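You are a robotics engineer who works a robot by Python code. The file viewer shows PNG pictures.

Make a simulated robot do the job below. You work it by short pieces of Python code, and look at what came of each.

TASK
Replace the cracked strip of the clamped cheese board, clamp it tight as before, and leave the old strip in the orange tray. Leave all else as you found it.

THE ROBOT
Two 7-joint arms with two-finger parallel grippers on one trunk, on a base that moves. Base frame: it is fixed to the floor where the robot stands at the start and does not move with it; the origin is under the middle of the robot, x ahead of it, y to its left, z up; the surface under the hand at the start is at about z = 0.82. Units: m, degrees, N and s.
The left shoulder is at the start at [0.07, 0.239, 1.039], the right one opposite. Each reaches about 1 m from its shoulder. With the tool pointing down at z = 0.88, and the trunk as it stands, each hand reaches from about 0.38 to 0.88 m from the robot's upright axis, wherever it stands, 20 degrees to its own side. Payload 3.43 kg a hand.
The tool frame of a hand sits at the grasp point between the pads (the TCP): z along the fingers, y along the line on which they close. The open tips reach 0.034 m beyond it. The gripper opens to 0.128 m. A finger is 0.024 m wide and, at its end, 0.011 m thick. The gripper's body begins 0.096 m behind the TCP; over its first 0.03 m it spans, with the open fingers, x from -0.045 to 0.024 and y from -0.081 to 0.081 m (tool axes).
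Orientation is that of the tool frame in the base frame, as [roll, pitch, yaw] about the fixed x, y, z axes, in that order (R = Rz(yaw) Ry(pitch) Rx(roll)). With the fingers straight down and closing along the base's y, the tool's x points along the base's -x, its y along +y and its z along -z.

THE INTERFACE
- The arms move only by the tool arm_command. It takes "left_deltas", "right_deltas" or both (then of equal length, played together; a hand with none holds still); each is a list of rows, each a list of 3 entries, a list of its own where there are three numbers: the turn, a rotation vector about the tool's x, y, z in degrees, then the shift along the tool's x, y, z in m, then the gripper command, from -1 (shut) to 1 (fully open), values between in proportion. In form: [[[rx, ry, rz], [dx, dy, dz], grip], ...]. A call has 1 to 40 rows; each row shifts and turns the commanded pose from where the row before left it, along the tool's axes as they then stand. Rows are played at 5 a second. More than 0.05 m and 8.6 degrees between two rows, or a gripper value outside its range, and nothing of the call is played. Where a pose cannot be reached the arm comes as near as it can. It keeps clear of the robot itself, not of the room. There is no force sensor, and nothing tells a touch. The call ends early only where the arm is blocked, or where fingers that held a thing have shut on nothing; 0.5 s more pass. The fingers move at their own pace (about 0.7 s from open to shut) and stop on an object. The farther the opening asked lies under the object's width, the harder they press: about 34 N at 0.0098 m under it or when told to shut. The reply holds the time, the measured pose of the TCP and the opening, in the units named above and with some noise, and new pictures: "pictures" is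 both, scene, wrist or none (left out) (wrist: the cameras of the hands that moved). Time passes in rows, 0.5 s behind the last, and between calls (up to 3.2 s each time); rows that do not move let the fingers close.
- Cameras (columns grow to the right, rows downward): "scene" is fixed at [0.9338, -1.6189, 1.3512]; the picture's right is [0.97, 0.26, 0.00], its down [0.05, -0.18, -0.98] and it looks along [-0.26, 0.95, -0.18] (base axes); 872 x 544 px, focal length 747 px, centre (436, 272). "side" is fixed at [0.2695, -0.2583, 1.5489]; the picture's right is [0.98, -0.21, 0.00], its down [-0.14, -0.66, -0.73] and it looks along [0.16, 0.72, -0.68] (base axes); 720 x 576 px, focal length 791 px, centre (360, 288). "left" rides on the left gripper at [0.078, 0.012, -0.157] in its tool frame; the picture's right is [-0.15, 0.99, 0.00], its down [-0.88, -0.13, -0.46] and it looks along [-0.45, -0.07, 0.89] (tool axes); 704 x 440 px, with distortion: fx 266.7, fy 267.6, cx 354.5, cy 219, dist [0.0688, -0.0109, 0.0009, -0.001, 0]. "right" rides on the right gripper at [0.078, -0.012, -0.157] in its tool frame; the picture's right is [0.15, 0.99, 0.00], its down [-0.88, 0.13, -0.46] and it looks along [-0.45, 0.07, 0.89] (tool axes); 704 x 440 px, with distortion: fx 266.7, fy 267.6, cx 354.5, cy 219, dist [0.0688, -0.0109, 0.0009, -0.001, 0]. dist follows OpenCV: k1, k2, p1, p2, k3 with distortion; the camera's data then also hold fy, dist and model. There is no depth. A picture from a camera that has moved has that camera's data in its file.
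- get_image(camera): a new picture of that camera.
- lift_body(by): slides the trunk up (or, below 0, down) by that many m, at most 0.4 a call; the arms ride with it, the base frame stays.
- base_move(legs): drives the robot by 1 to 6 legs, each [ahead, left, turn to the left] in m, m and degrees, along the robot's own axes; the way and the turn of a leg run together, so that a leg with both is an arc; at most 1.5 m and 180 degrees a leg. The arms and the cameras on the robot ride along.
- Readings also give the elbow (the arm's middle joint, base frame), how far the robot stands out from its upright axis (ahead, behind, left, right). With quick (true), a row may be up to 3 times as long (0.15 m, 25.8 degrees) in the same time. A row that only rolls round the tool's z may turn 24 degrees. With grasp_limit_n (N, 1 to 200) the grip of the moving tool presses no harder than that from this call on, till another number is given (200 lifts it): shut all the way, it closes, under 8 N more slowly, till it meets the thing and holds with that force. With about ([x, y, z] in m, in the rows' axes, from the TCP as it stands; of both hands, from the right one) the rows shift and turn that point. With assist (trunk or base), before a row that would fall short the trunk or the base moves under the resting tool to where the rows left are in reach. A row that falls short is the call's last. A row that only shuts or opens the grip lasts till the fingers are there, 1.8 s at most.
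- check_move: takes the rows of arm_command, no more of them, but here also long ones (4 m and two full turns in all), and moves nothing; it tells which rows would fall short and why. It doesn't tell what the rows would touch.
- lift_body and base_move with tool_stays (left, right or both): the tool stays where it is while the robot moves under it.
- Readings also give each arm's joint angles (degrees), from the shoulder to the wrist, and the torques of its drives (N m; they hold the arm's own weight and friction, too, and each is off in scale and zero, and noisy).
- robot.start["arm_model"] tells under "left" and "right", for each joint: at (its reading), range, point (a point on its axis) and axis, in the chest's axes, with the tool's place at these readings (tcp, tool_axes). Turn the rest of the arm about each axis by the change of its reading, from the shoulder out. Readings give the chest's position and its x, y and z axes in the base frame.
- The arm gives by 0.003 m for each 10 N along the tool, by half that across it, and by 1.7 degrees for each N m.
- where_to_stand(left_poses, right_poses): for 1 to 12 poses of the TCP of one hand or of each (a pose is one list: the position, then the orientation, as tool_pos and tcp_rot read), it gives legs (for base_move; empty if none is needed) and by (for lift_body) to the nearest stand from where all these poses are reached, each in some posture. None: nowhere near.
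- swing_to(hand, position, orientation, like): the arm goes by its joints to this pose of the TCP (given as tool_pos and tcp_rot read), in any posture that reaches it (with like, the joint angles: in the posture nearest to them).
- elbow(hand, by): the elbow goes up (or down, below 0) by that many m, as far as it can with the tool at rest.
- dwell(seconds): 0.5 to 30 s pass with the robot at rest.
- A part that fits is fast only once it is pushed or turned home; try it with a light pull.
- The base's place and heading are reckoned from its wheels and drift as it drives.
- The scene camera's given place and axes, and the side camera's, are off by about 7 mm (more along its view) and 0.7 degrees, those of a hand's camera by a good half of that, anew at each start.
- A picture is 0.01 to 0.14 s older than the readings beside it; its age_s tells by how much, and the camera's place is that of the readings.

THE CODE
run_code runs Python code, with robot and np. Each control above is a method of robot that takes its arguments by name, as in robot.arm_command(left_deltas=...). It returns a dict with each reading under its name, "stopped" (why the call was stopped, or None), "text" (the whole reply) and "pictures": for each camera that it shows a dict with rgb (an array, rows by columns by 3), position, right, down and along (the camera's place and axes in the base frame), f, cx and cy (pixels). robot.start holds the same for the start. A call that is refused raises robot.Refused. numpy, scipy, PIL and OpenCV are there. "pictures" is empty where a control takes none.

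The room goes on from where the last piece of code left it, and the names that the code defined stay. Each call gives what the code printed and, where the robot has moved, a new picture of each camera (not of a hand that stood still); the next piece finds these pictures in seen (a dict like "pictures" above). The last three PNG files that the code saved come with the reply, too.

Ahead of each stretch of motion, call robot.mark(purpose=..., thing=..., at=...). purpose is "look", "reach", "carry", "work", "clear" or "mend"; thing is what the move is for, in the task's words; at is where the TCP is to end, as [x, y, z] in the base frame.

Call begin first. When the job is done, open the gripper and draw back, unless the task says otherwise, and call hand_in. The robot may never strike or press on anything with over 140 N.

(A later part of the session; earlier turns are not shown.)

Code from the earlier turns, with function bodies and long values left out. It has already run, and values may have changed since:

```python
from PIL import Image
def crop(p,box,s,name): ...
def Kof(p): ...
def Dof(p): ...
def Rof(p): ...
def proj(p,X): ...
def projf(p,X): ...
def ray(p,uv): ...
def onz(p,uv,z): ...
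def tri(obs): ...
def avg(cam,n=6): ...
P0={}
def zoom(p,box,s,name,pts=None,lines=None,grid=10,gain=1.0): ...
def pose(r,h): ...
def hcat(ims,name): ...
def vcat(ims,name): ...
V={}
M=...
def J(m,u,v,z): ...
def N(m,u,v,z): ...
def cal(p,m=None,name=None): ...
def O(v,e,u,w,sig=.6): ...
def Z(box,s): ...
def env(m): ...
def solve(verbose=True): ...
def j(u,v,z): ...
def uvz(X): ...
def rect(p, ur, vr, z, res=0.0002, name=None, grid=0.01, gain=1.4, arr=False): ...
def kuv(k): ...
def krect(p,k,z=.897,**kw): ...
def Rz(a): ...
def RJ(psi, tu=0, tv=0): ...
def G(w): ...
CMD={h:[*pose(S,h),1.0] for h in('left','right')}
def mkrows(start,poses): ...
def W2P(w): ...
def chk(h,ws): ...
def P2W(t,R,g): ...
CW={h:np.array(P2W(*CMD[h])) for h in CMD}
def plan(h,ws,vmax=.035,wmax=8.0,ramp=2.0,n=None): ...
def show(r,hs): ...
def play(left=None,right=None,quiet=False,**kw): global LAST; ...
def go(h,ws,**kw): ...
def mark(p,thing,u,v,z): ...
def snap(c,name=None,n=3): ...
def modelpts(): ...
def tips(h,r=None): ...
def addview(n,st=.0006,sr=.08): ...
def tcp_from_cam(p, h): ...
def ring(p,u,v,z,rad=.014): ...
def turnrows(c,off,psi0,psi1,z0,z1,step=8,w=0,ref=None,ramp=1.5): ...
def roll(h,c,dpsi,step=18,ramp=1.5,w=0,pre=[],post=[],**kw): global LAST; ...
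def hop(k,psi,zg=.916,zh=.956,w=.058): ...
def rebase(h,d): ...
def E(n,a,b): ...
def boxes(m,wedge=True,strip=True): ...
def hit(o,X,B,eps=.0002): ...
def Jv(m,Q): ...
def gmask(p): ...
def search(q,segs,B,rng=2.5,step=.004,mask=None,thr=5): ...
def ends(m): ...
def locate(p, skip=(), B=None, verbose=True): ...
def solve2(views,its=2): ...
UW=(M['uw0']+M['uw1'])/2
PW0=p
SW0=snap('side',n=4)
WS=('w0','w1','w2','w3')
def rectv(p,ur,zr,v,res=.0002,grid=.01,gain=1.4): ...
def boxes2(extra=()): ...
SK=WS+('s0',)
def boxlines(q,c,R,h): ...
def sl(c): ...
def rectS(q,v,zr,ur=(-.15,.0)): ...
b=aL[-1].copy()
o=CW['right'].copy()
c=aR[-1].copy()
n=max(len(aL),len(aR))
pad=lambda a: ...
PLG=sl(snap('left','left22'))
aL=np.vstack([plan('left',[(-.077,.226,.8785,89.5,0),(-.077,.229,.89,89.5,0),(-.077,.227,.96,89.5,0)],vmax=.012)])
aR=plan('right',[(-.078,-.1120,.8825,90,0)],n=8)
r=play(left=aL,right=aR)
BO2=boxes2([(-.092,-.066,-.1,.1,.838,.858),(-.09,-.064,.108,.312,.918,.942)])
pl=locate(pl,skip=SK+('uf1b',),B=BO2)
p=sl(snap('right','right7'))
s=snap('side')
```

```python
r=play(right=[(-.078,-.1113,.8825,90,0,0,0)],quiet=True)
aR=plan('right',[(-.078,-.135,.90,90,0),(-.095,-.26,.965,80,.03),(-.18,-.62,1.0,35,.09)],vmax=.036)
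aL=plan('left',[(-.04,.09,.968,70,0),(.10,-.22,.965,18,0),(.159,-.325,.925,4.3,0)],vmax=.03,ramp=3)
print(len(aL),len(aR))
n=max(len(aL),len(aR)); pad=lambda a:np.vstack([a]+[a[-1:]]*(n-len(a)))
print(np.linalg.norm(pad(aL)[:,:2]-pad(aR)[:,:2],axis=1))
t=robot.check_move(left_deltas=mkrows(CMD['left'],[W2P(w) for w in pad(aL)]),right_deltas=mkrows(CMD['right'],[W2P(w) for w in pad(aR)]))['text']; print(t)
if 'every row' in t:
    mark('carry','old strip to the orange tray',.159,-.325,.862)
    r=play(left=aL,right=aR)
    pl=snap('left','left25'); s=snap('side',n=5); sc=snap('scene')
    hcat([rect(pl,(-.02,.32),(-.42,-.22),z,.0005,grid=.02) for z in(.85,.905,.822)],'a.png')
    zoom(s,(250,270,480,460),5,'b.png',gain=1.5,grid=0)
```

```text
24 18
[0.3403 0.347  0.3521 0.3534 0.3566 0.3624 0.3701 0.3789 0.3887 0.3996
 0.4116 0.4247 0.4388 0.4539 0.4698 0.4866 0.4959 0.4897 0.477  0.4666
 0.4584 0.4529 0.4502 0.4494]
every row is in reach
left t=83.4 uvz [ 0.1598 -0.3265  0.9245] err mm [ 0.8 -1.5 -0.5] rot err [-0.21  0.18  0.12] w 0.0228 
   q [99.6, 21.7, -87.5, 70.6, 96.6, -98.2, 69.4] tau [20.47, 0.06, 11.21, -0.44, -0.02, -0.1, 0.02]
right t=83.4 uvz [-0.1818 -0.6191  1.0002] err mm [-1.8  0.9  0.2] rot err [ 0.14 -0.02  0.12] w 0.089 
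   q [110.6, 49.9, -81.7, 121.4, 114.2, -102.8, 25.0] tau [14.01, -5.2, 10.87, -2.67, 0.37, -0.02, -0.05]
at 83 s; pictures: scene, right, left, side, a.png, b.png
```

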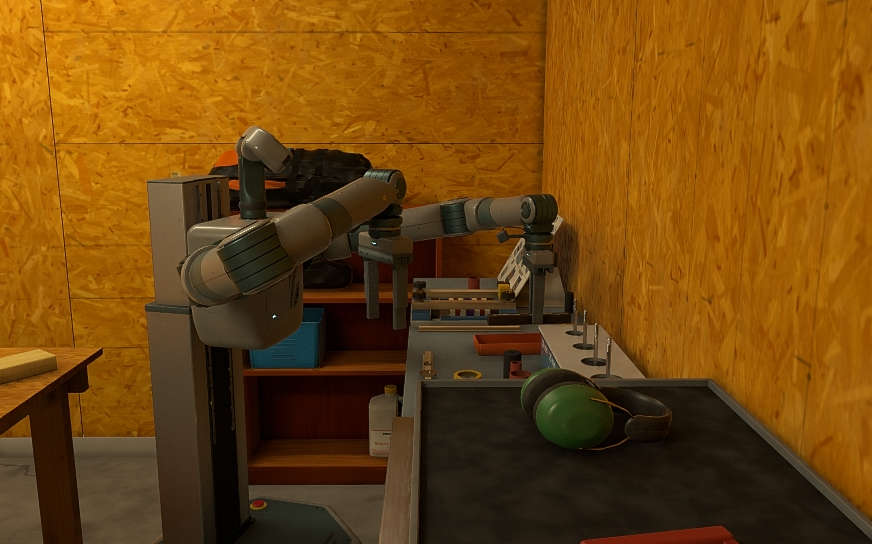

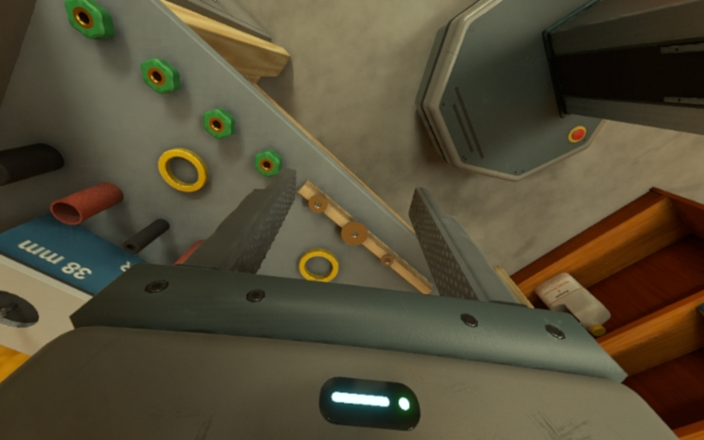

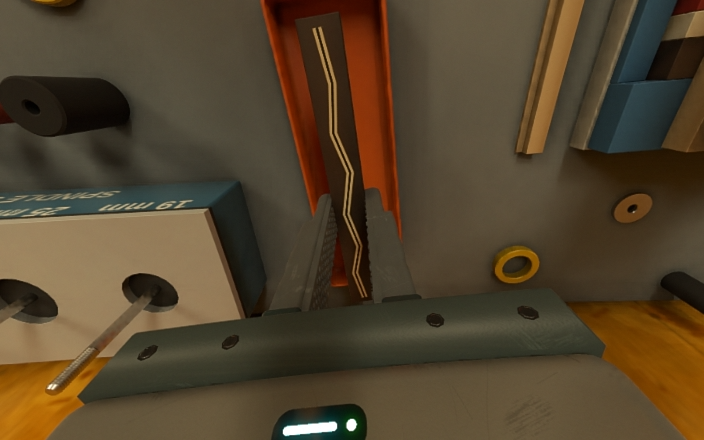

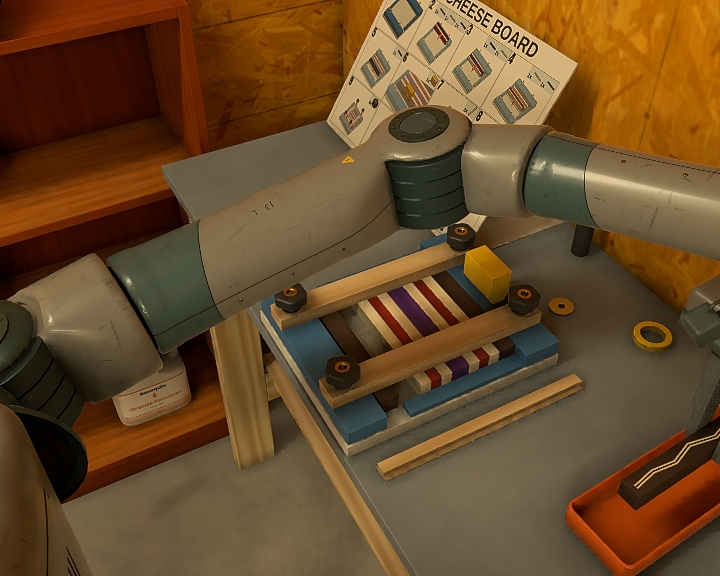

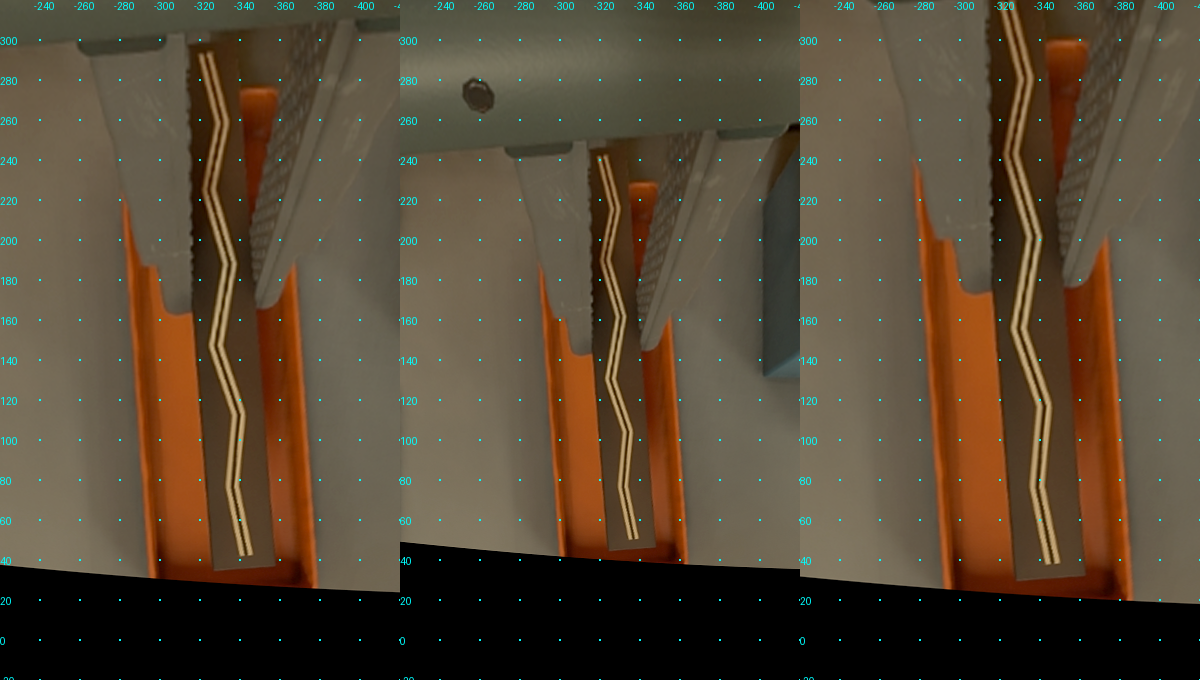

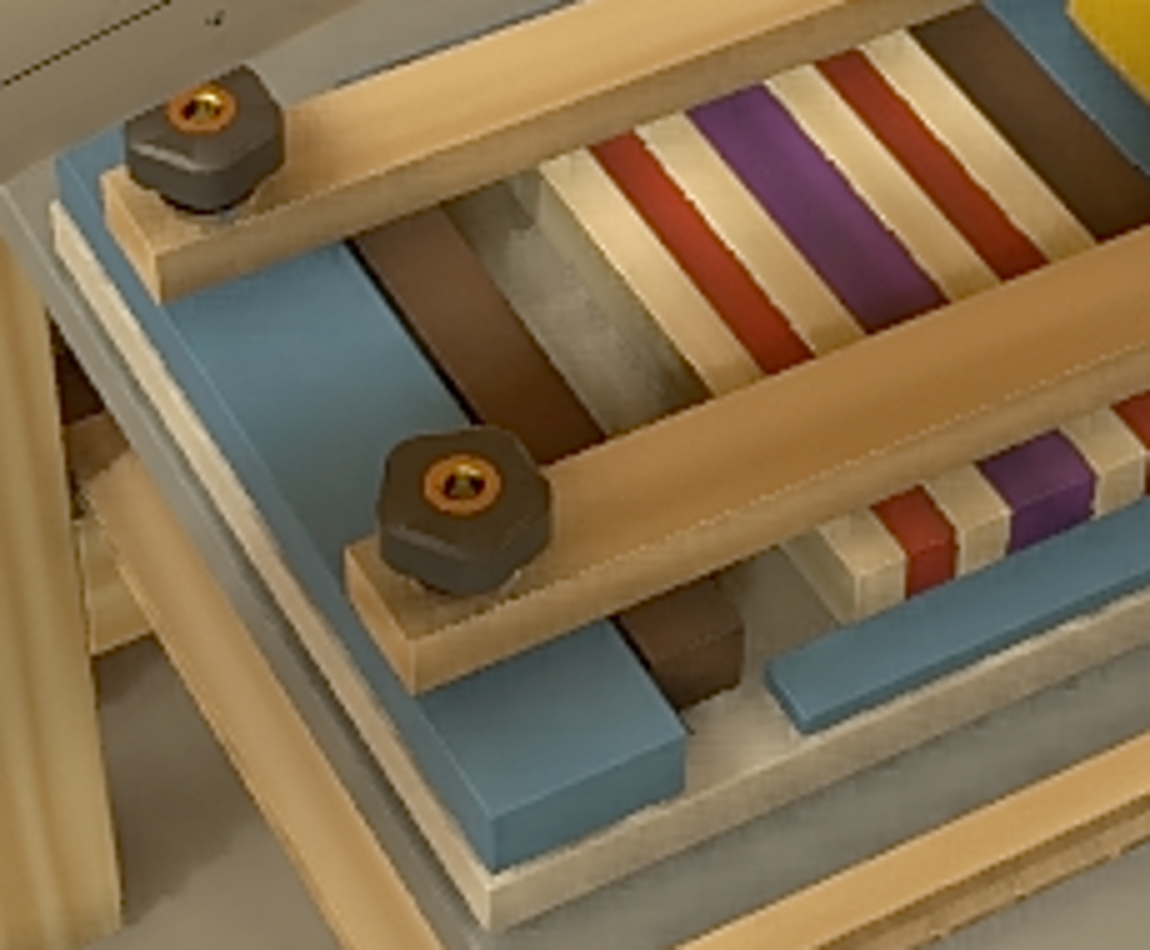

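```python
r=go('left',[(.158,-.325,.8612,4.3,0)],vmax=.016)
pl=snap('left','left26'); s=snap('side')
im1=zoom(s,(550,380,720,576),4,None,gain=1.4,grid=0)
mark('clear','old strip',.158,-.325,.93)
o=CW['left'].copy(); o[4]=.038; r=play(left=[o],quiet=True)
mark('reach','new strip',-.079,0,.894)
a=plan('left',[(.158,-.325,.905,4.3,.038),(.11,-.26,.955,3,.05),(-.04,-.04,.957,0,.066),(-.079,0,.943,0,.066),(-.079,0,.905,0,.066)],vmax=.03)
print(a[:,:5])
r=play(left=a)
BO=boxes2([(-.092,-.066,-.1,.1,.838,.858)])
pl=sl(snap('left','left27')); print(np.array(P2W(*tcp_from_cam(pl,'left'),0))); s=snap('side',n=4)
rect(pl,(-.11,.0),(-.13,.13),M['zf'],.0002,'a.png',gain=1.7)
hcat([im1,zoom(s,(550,380,720,576),4,None,gain=1.4,grid=0)],'b.png')
```

```text
left t=85.0 uvz [ 0.159  -0.3252  0.8619] err mm [ 1.  -0.2  0.7] rot err [-0.21  0.18  0.12] w 0.0228 
   q [95.4, 22.8, -89.8, 73.4, 94.3, -93.3, 70.6] tau [19.34, -0.88, 10.22, 0.54, -0.03, -0.17, 0.16]
[[ 0.158  -0.325   0.8687  4.3     0.038 ]
 [ 0.158  -0.325   0.8912  4.3     0.038 ]
 [ 0.1543 -0.32    0.9196  4.1934  0.0391]
 [ 0.1404 -0.3014  0.9382  3.8016  0.043 ]
 [ 0.1241 -0.2794  0.9504  3.359   0.0471]
 [ 0.1068 -0.2556  0.9551  2.9238  0.0505]
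 [ 0.0899 -0.2308  0.9556  2.4857  0.0533]
 [ 0.0736 -0.2057  0.956   2.033   0.0559]
 [ 0.0575 -0.1804  0.9563  1.5859  0.0583]
 [ 0.0415 -0.1551  0.9565  1.1616  0.0605]
 [ 0.0252 -0.1299  0.9567  0.7762  0.0624]
 [ 0.0086 -0.1049  0.9569  0.4467  0.0639]
 [-0.0086 -0.0804  0.9569  0.1923  0.0651]
 [-0.0266 -0.0564  0.957   0.0358  0.0658]
 [-0.0458 -0.0335  0.9567  0.      0.066 ]
 [-0.0665 -0.0122  0.9521  0.      0.066 ]
 [-0.079   0.      0.935   0.      0.066 ]
 [-0.079   0.      0.9125  0.      0.066 ]
 [-0.079   0.      0.905   0.      0.066 ]]
left t=90.4 uvz [-0.0795  0.0012  0.9053] err mm [-0.5  1.2  0.3] rot err [-0.1   0.1  -0.08] w 0.0642 
   q [103.2, 76.3, -84.8, 133.0, 104.7, -100.7, 73.6] tau [8.63, -3.89, 9.77, -1.8, 0.0, 0.04, 0.1]
locate n 264 med 0.17200000000000001 [-4.12 -1.1  -0.23 -0.04 -0.71  0.06]
[-0.0798 -0.0006  0.9063  0.3033  0.064   0.      0.    ]
at 90 s; pictures: scene, left, side, a.png, b.png
```

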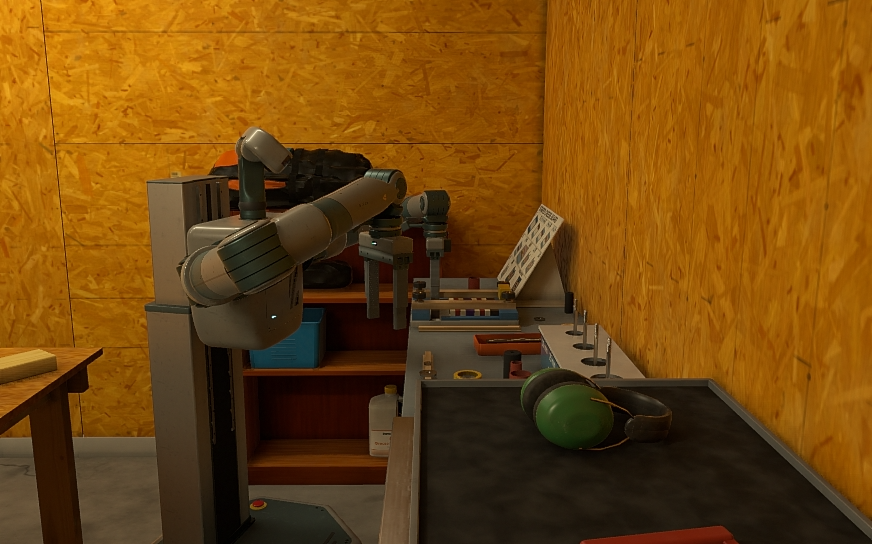

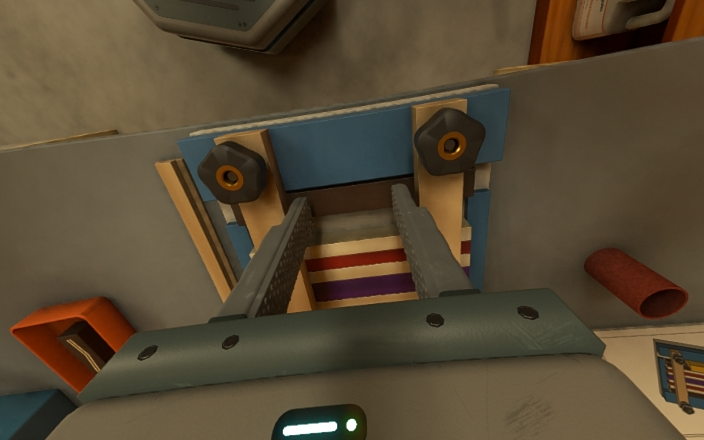

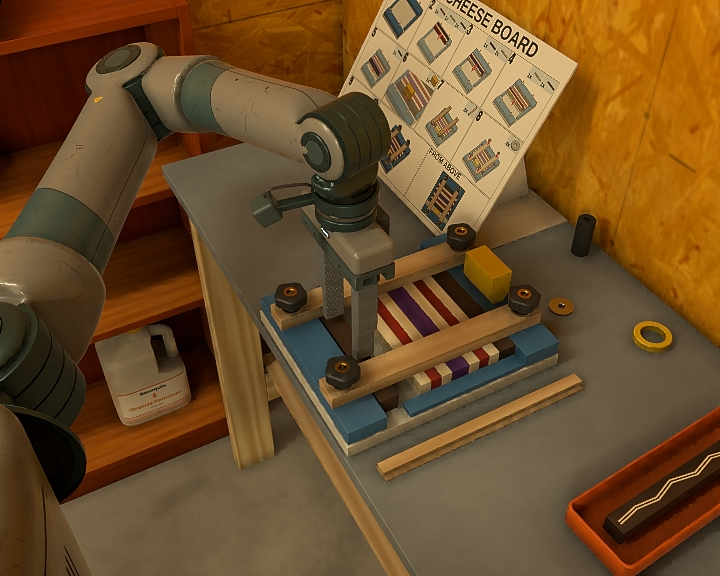

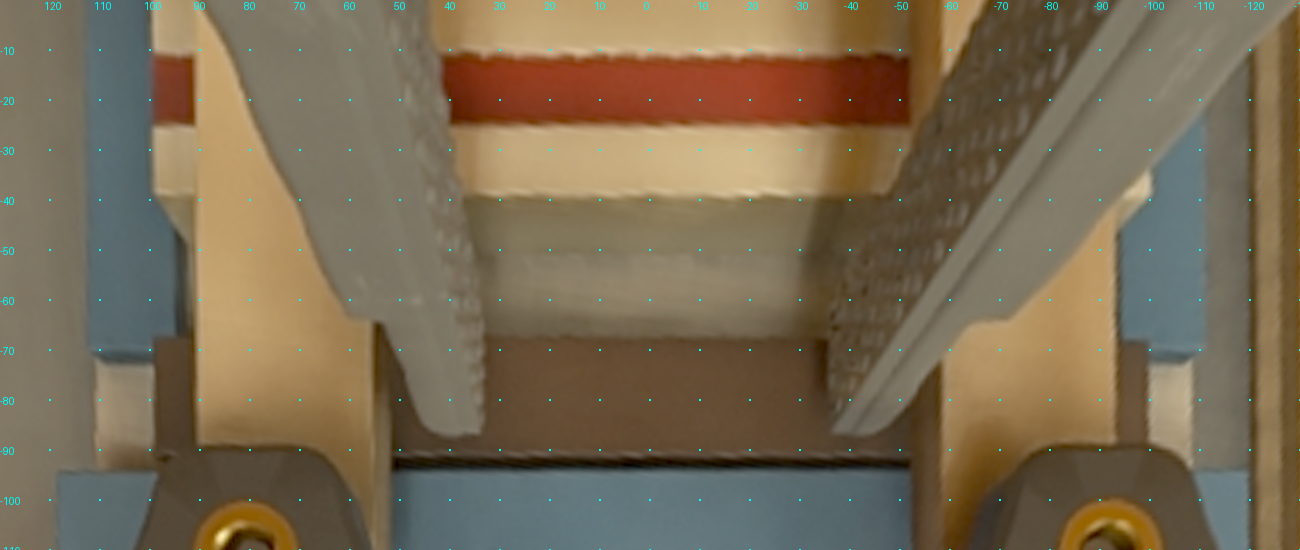

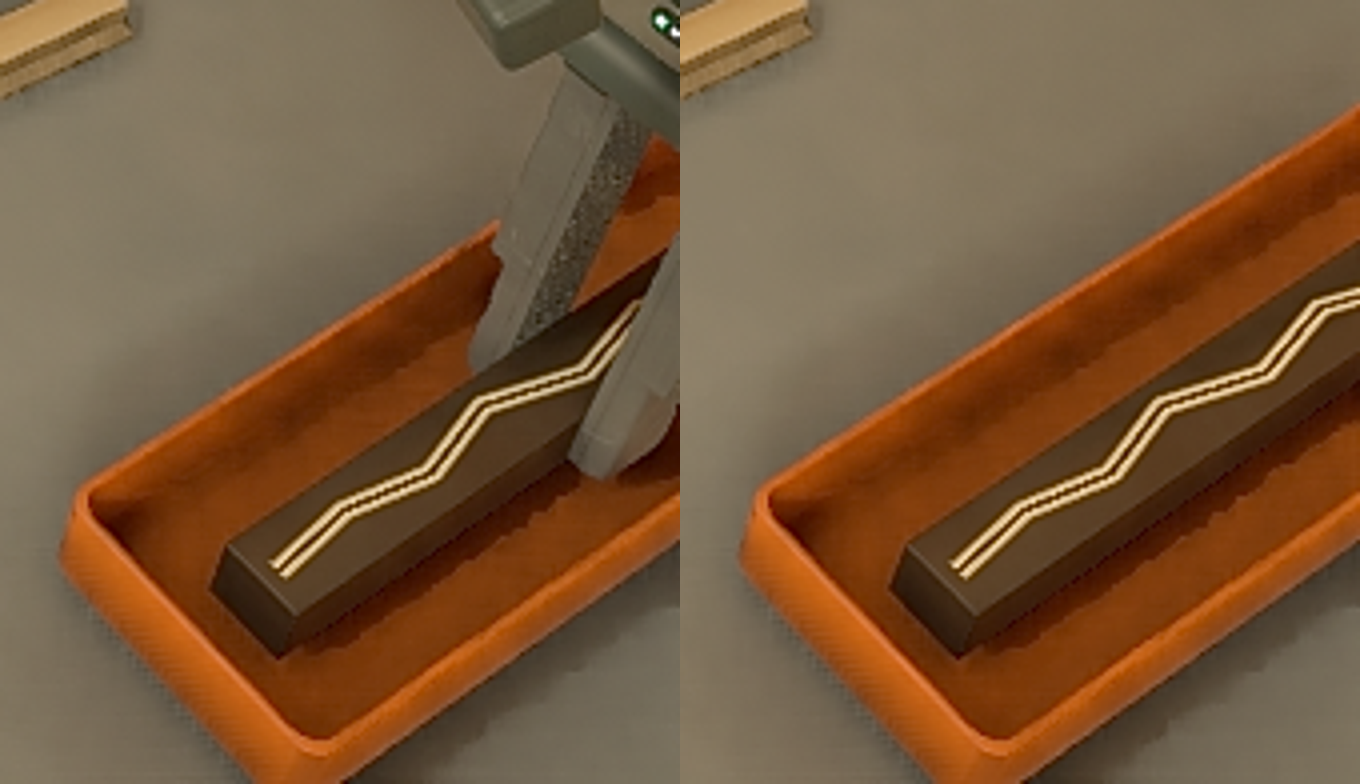

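```python
mark('work','new strip',-.051,0,.894)
A=[(-.079,0,z,0,.066,0,0) for z in(.900,.895,.891,.8895)]+[(u,0,.8895,0,.066,0,0) for u in(-.077,-.0745,-.072,-.070)]
r=play(left=A)
BO=boxes2([(-.085,-.059,-.1,.1,.838,.858)])
pl=sl(snap('left','left28')); print(np.array(P2W(*tcp_from_cam(pl,'left'),0))); s=snap('side',n=4)
rect(pl,(-.11,.0),(-.13,.13),M['zf'],.0002,'a.png',gain=1.7)
```

```text
left t=92.4 uvz [-0.0708 -0.0024  0.8934] err mm [-0.8 -2.4  3.9] rot err [ 0.    0.3  -0.08] w 0.0642 
   q [101.3, 75.6, -85.4, 131.9, 102.7, -99.6, 72.8] tau [7.19, -2.81, 7.23, -2.36, -1.16, 0.37, -0.01]
locate n 252 med 0.144 [-3.71 -0.76 -0.59  0.06 -0.72  0.04]
[-0.0714 -0.0038  0.8945  0.323   0.064   0.      0.    ]
at 92 s; pictures: scene, left, side, a.png
```

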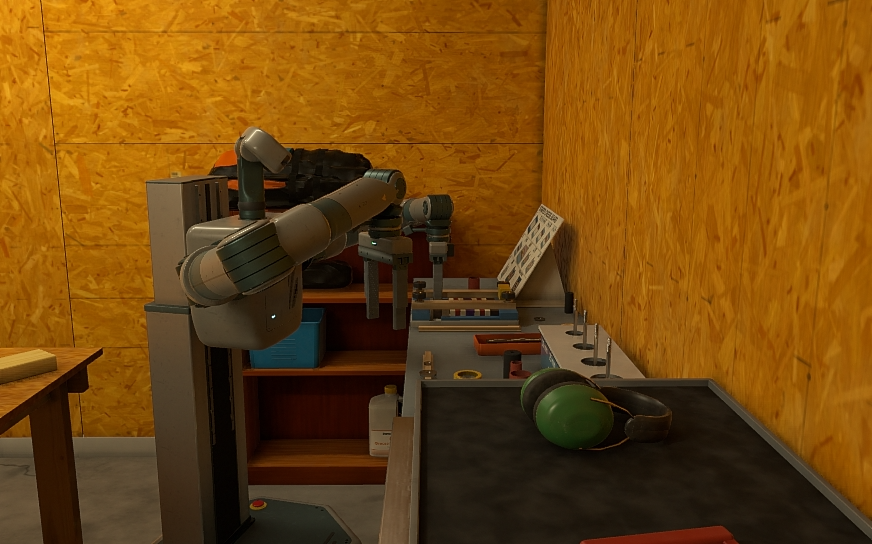

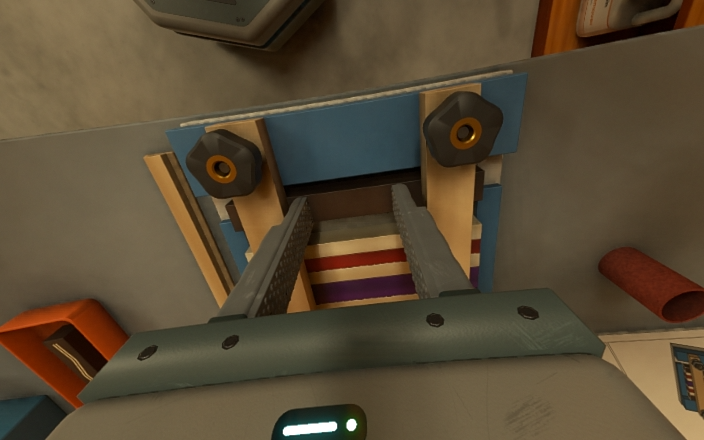

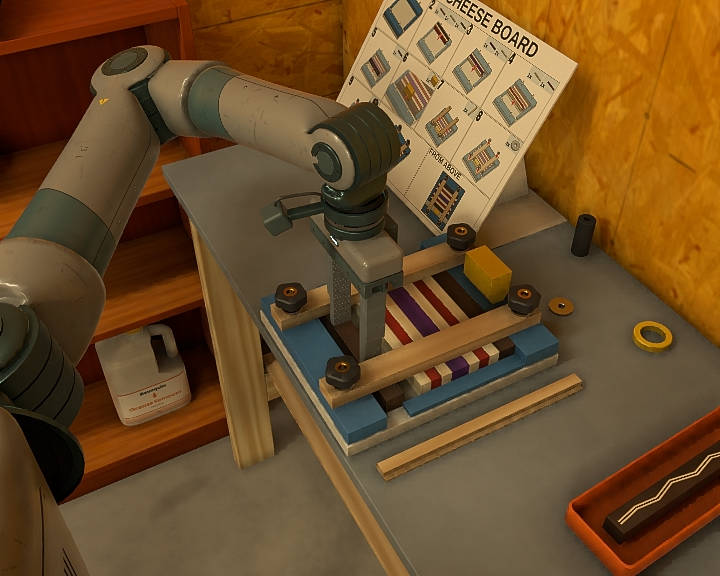

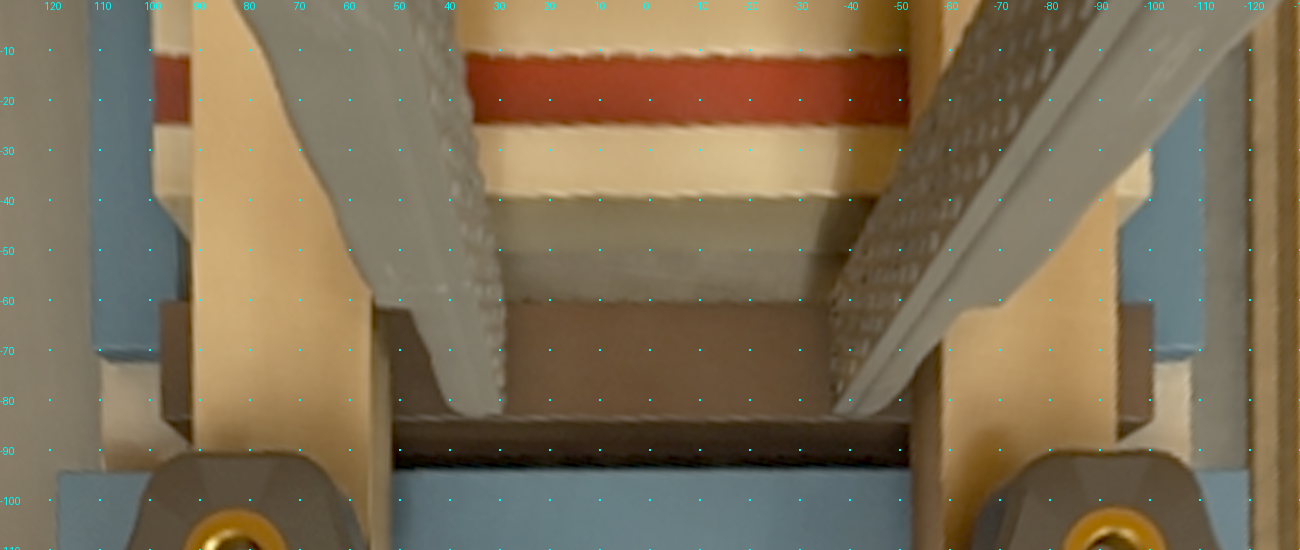

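```python
r=go('left',[(-.062,.0012,.8895,0,.066),(-.0478,.0016,.8895,0,.066)],vmax=.005,ramp=1)
BO=boxes2([(-.063,-.039,-.1,.1,.838,.858)])
pl=sl(snap('left','left29')); print(np.array(P2W(*tcp_from_cam(pl,'left'),0))); s=snap('side',n=4)
rect(pl,(-.11,.0),(-.13,.13),M['zf'],.0002,'a.png',gain=1.7)
hcat([zoom(P0['side'],(370,350,470,430),6,None,gain=1.5),zoom(s,(370,350,470,430),6,None,gain=1.5)],'b.png')
```

```text
left t=94.0 uvz [-0.0503  0.002   0.8941] err mm [-2.5  0.4  4.6] rot err [-0.    0.5   0.22] w 0.0642 
   q [100.4, 74.5, -85.5, 128.0, 101.7, -99.8, 70.0] tau [7.38, -2.77, 6.15, -3.15, -2.16, 0.53, -0.12]
locate n 301 med 0.20400000000000001 [-2.25 -0.43 -0.49 -0.08 -0.42  0.16]
[-0.0503 -0.0016  0.8942  0.3074  0.064   0.      0.    ]
at 94 s; pictures: scene, left, side, a.png, b.png
```

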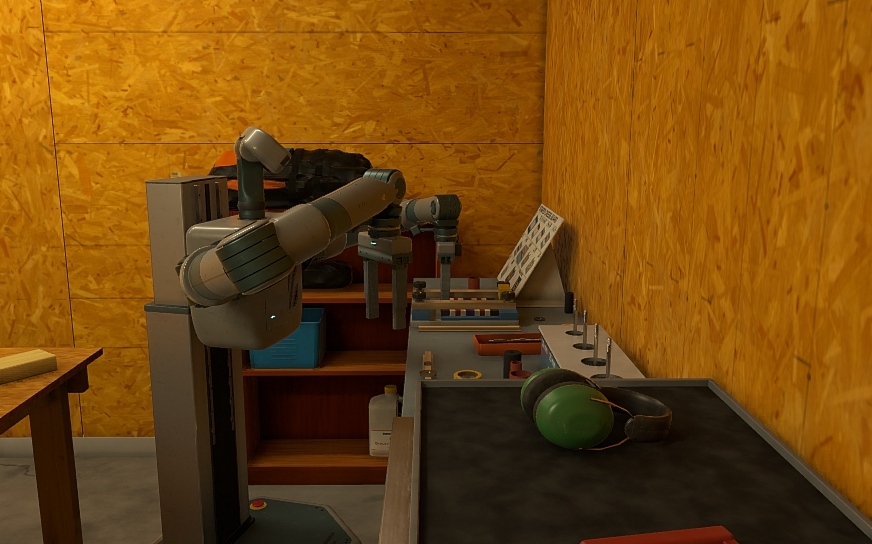

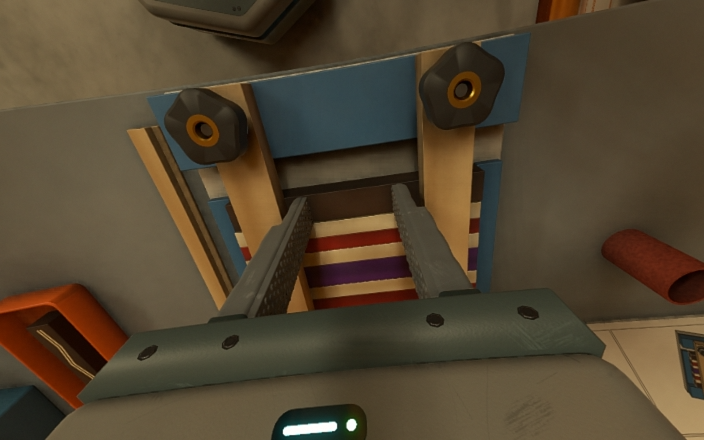

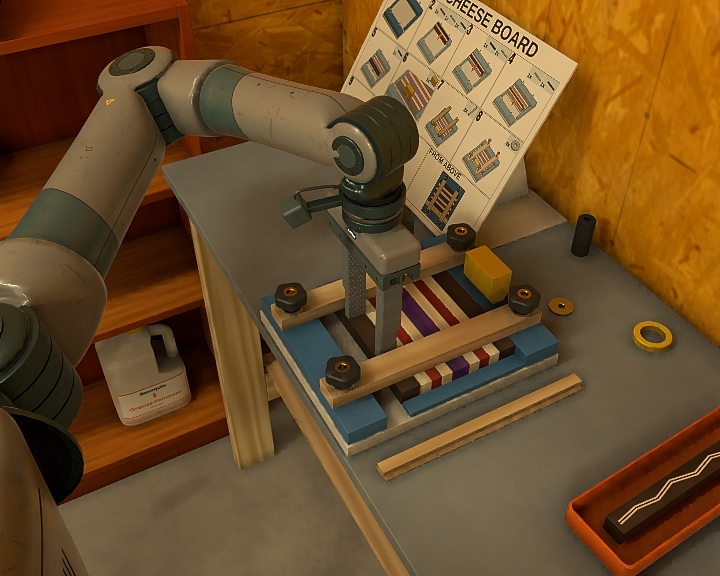

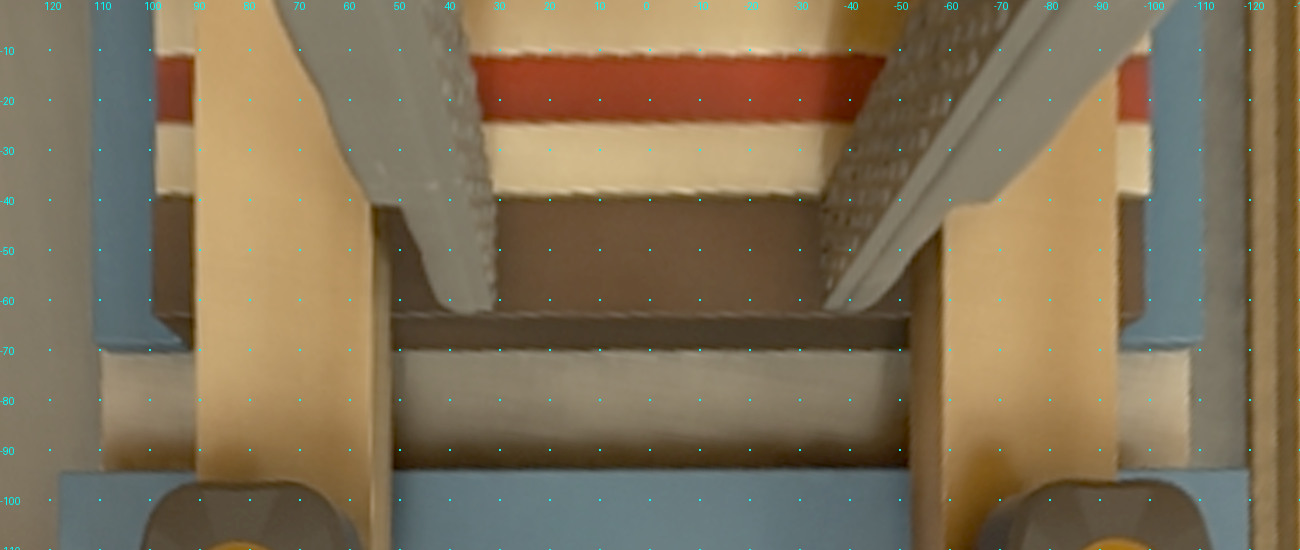

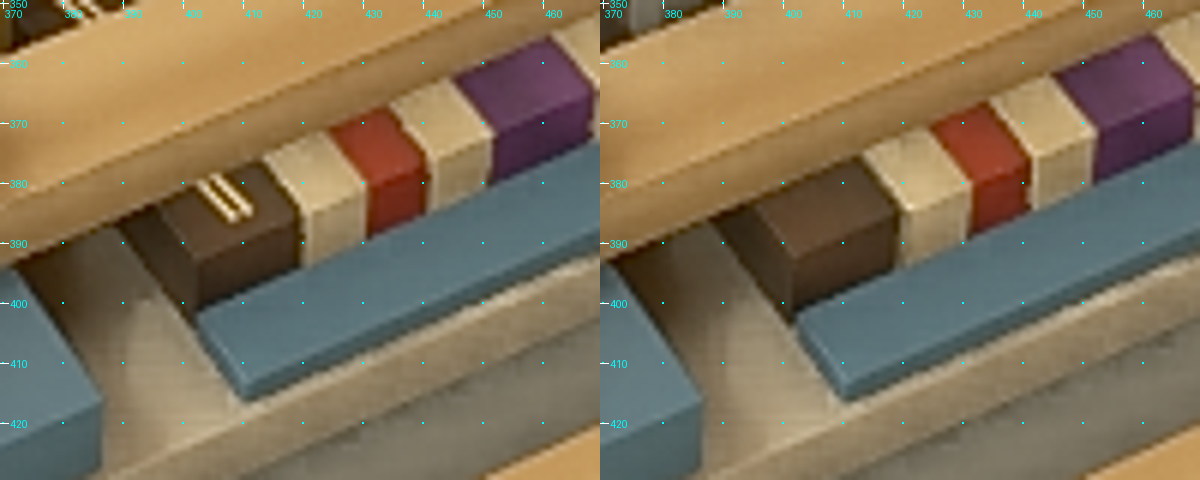

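```python
mark('reach','yellow wedge',.118,0,.919)
pre=np.array([(-.0482,.0004,.8895,0,.066,0,0),(-.0492,.0002,.893,0,.066,0,0)]); w0=CW['left'].copy(); CW['left']=pre[-1].copy()
a=plan('left',[(-.048,0,.925,2,.066),(.03,0,.955,48,.058),(.118,0,.952,86,.052),(.118,0,.94,90,.05),(.118,0,.9188,90,.05)],vmax=.022); CW['left']=w0
b=a[-1].copy(); b[4]=0; print(a[:,:5])
r=play(left=np.vstack([pre,a,b]))
pl=locate(snap('left','left30'),skip=WS,B=BO); print(np.array(P2W(*tcp_from_cam(pl,'left'),0)))
hcat([zoom(PW0,(290,130,410,270),5,None,gain=1.5),zoom(pl,(290,130,410,270),5,None,gain=1.5)],'a.png')
rect(pl,(-.11,.15),(-.13,.13),M['zf'],.00025,'b.png',gain=1.7)
```

```text
[[-0.0492  0.0002  0.8984  0.0637  0.066 ]
 [-0.0487  0.0001  0.9146  0.8176  0.066 ]
 [-0.0445  0.      0.9325  4.9948  0.0657]
 [-0.0324  0.      0.9415 12.8421  0.0644]
 [-0.0194  0.      0.9469 20.6893  0.063 ]
 [-0.0059  0.      0.9507 28.5366  0.0615]
 [ 0.0081  0.      0.9533 36.3839  0.06  ]
 [ 0.0227  0.      0.9548 44.2311  0.0586]
 [ 0.0389  0.      0.955  52.0784  0.0574]
 [ 0.059   0.      0.9548 59.9257  0.0563]
 [ 0.0805  0.      0.9545 67.7556  0.0553]
 [ 0.1011  0.      0.9538 75.6029  0.0542]
 [ 0.1163  0.      0.9526 83.4501  0.0527]
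 [ 0.118   0.      0.9404 89.9957  0.05  ]
 [ 0.118   0.      0.9242 90.      0.05  ]
 [ 0.118   0.      0.9188 90.      0.05  ]]
left t=98.9 uvz [ 0.1193 -0.0011  0.9185] err mm [ 1.3 -1.1 -0.3] rot err [0.1  0.   0.32] w 0.0287 
   q [102.2, 61.0, -89.3, 95.5, 96.8, -100.7, 140.8] tau [14.63, -2.61, 11.22, -0.87, -0.05, -0.13, 0.07]
locate n 671 med 0.21600000000000003 [ 1.09 -1.41 -0.5  -0.17 -0.06  0.21]
[ 0.118  -0.0013  0.9188 90.5141  0.064   0.      0.    ]
at 99 s; pictures: scene, left, side, a.png, b.png
```

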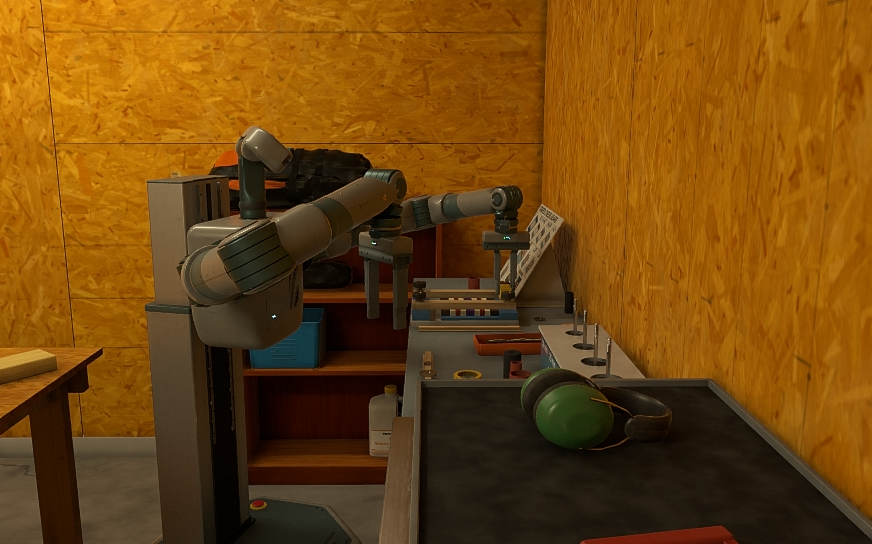

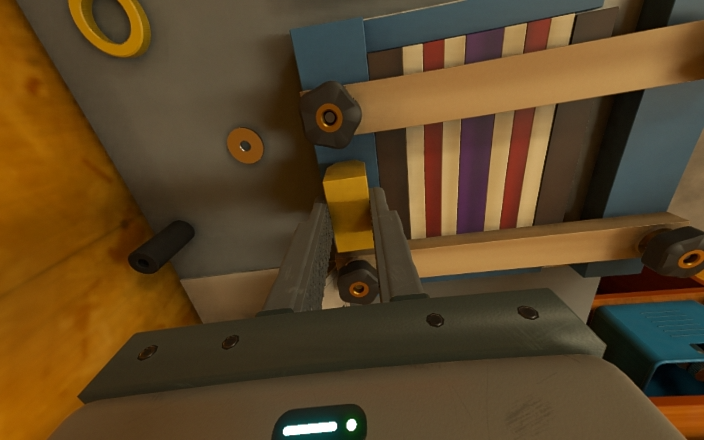

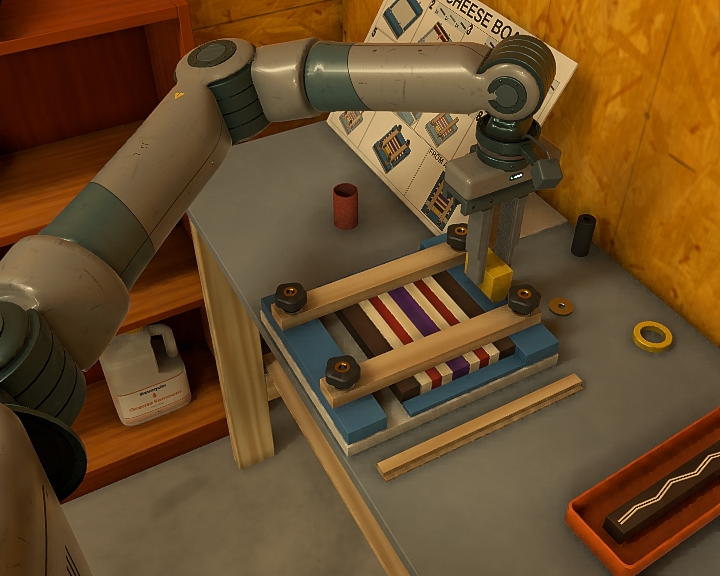

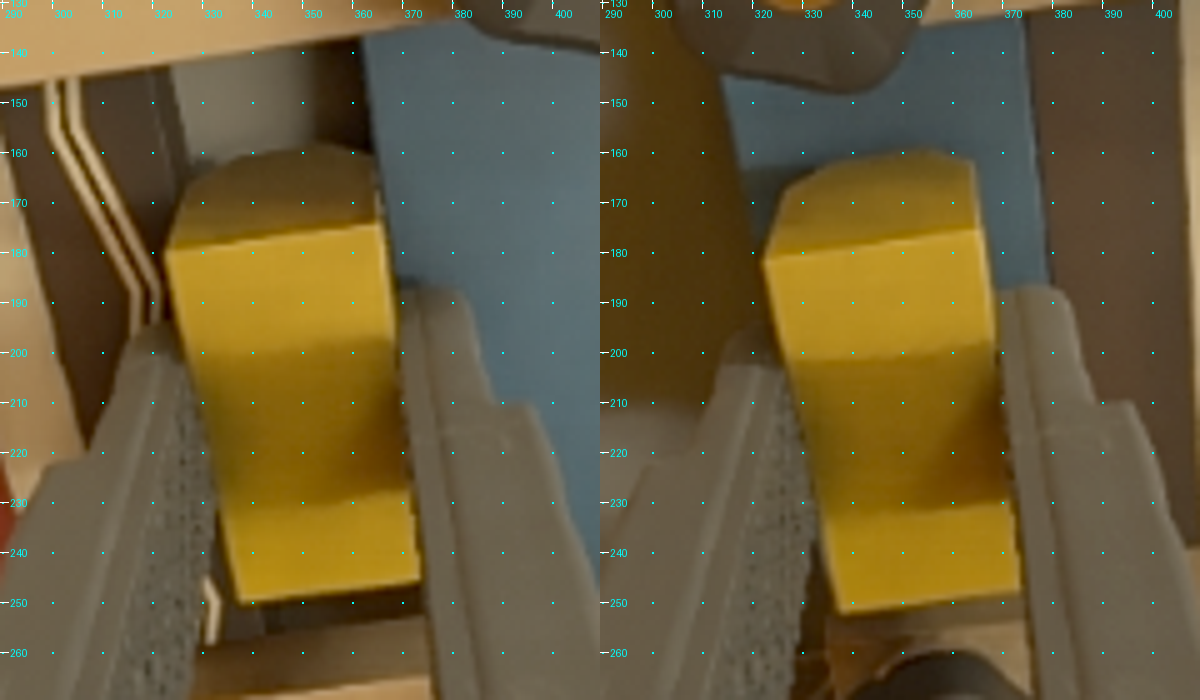

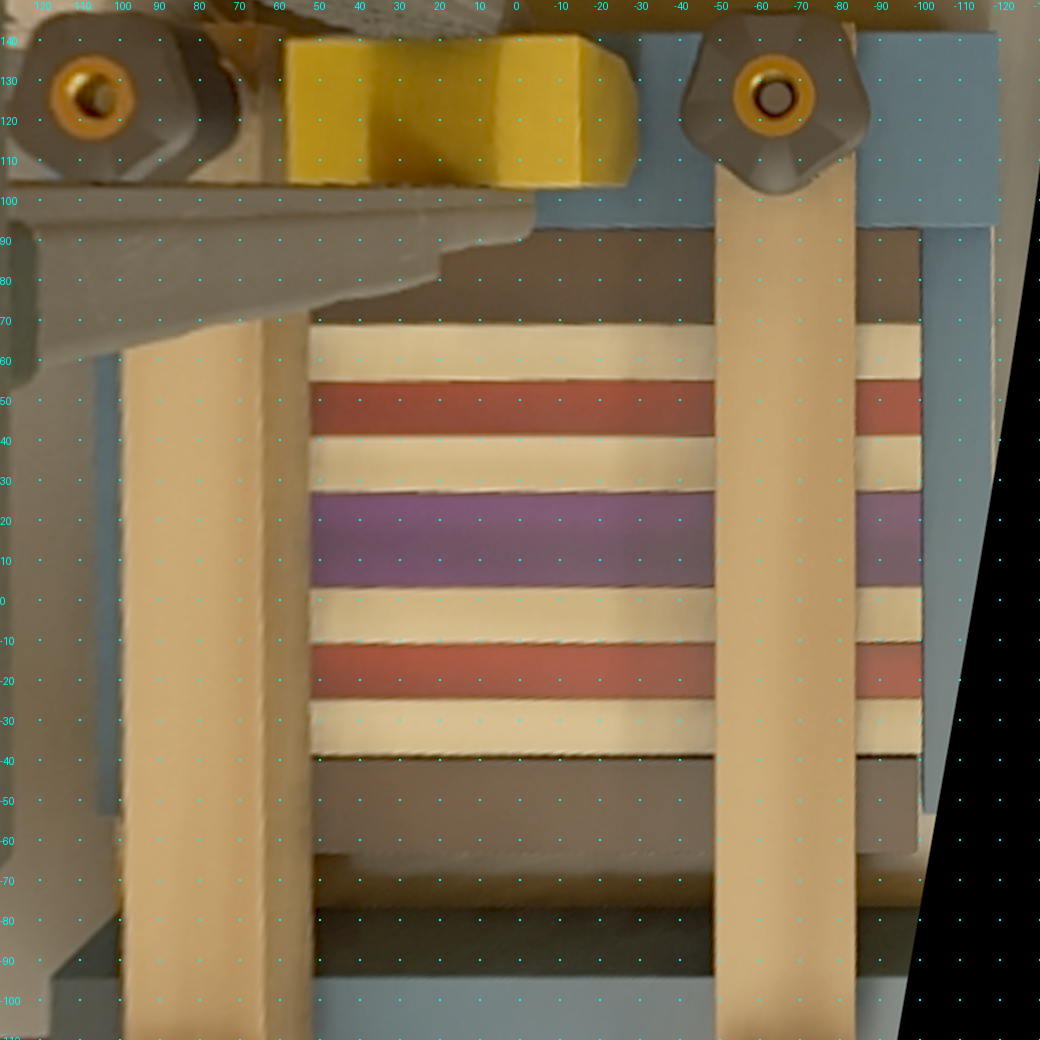

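```python
mark('carry','yellow wedge',UW,0,.898)
r=go('left',[(.116,0,.932,90,0),(.08,0,.941,90,0),(-.05,0,.941,89.8,0),(UW,0,.93,89.7,0),(UW,0,.9125,89.7,0)],vmax=.022,ramp=3)
pl=locate(snap('left','left31'),skip=WS); print(np.array(P2W(*tcp_from_cam(pl,'left'),0)),np.array(P2W(*tcp_from_cam(PW0,'left'),0)))
t=uvz(tcp_from_cam(pl,'left')[0])
assert abs(t[0]-UW)<.0015
vv=float(np.clip(-t[1],-.0015,.0015))
mark('work','yellow wedge',UW,0,.898)
r=go('left',[(UW,vv,.892,89.7,0)],vmax=.004,ramp=1.5)
pl=locate(snap('left','left32'),skip=WS); print(np.array(P2W(*tcp_from_cam(pl,'left'),0))); s=snap('side',n=5); PW1=pl; SW1=s
vcat([hcat([zoom(PW0,(290,130,410,270),4,None,gain=1.5),zoom(pl,(290,130,410,270),4,None,gain=1.5)],None),hcat([zoom(SW0,(320,295,390,370),8,None,gain=1.5),zoom(s,(320,295,390,370),8,None,gain=1.5)],None)],'a.png')
```

```text
left t=102.2 uvz [-0.0777 -0.0009  0.9119] err mm [ 0.7 -0.9 -0.6] rot err [0.2  0.3  0.12] w 0.0287 
   q [106.6, 75.8, -87.9, 132.5, 105.4, -100.7, 163.3] tau [8.54, -3.49, 9.0, -1.75, -0.13, 0.02, 0.01]
locate n 634 med 0.22799999999999998 [ 2.14 -2.73  0.25  0.03  0.38  0.37]
[-0.0779 -0.0008  0.9116 89.929   0.064   0.      0.    ] [-0.0783  0.0001  0.8995 89.87    0.064   0.      0.    ]
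left t=103.8 uvz [-0.0778 -0.0001  0.8969] err mm [ 0.6 -0.9  4.9] rot err [ 0.2  -0.    0.22] w 0.0287 
   q [104.6, 76.3, -88.7, 133.2, 103.1, -99.0, 163.1] tau [5.95, -3.3, 5.58, -0.84, -0.08, 0.17, 0.0]
locate n 592 med 0.24 [ 1.27 -2.07  0.23  0.13  0.25  0.3 ]
[-0.0778 -0.0005  0.8958 90.0235  0.064   0.      0.    ]
at 104 s; pictures: scene, left, side, a.png
```

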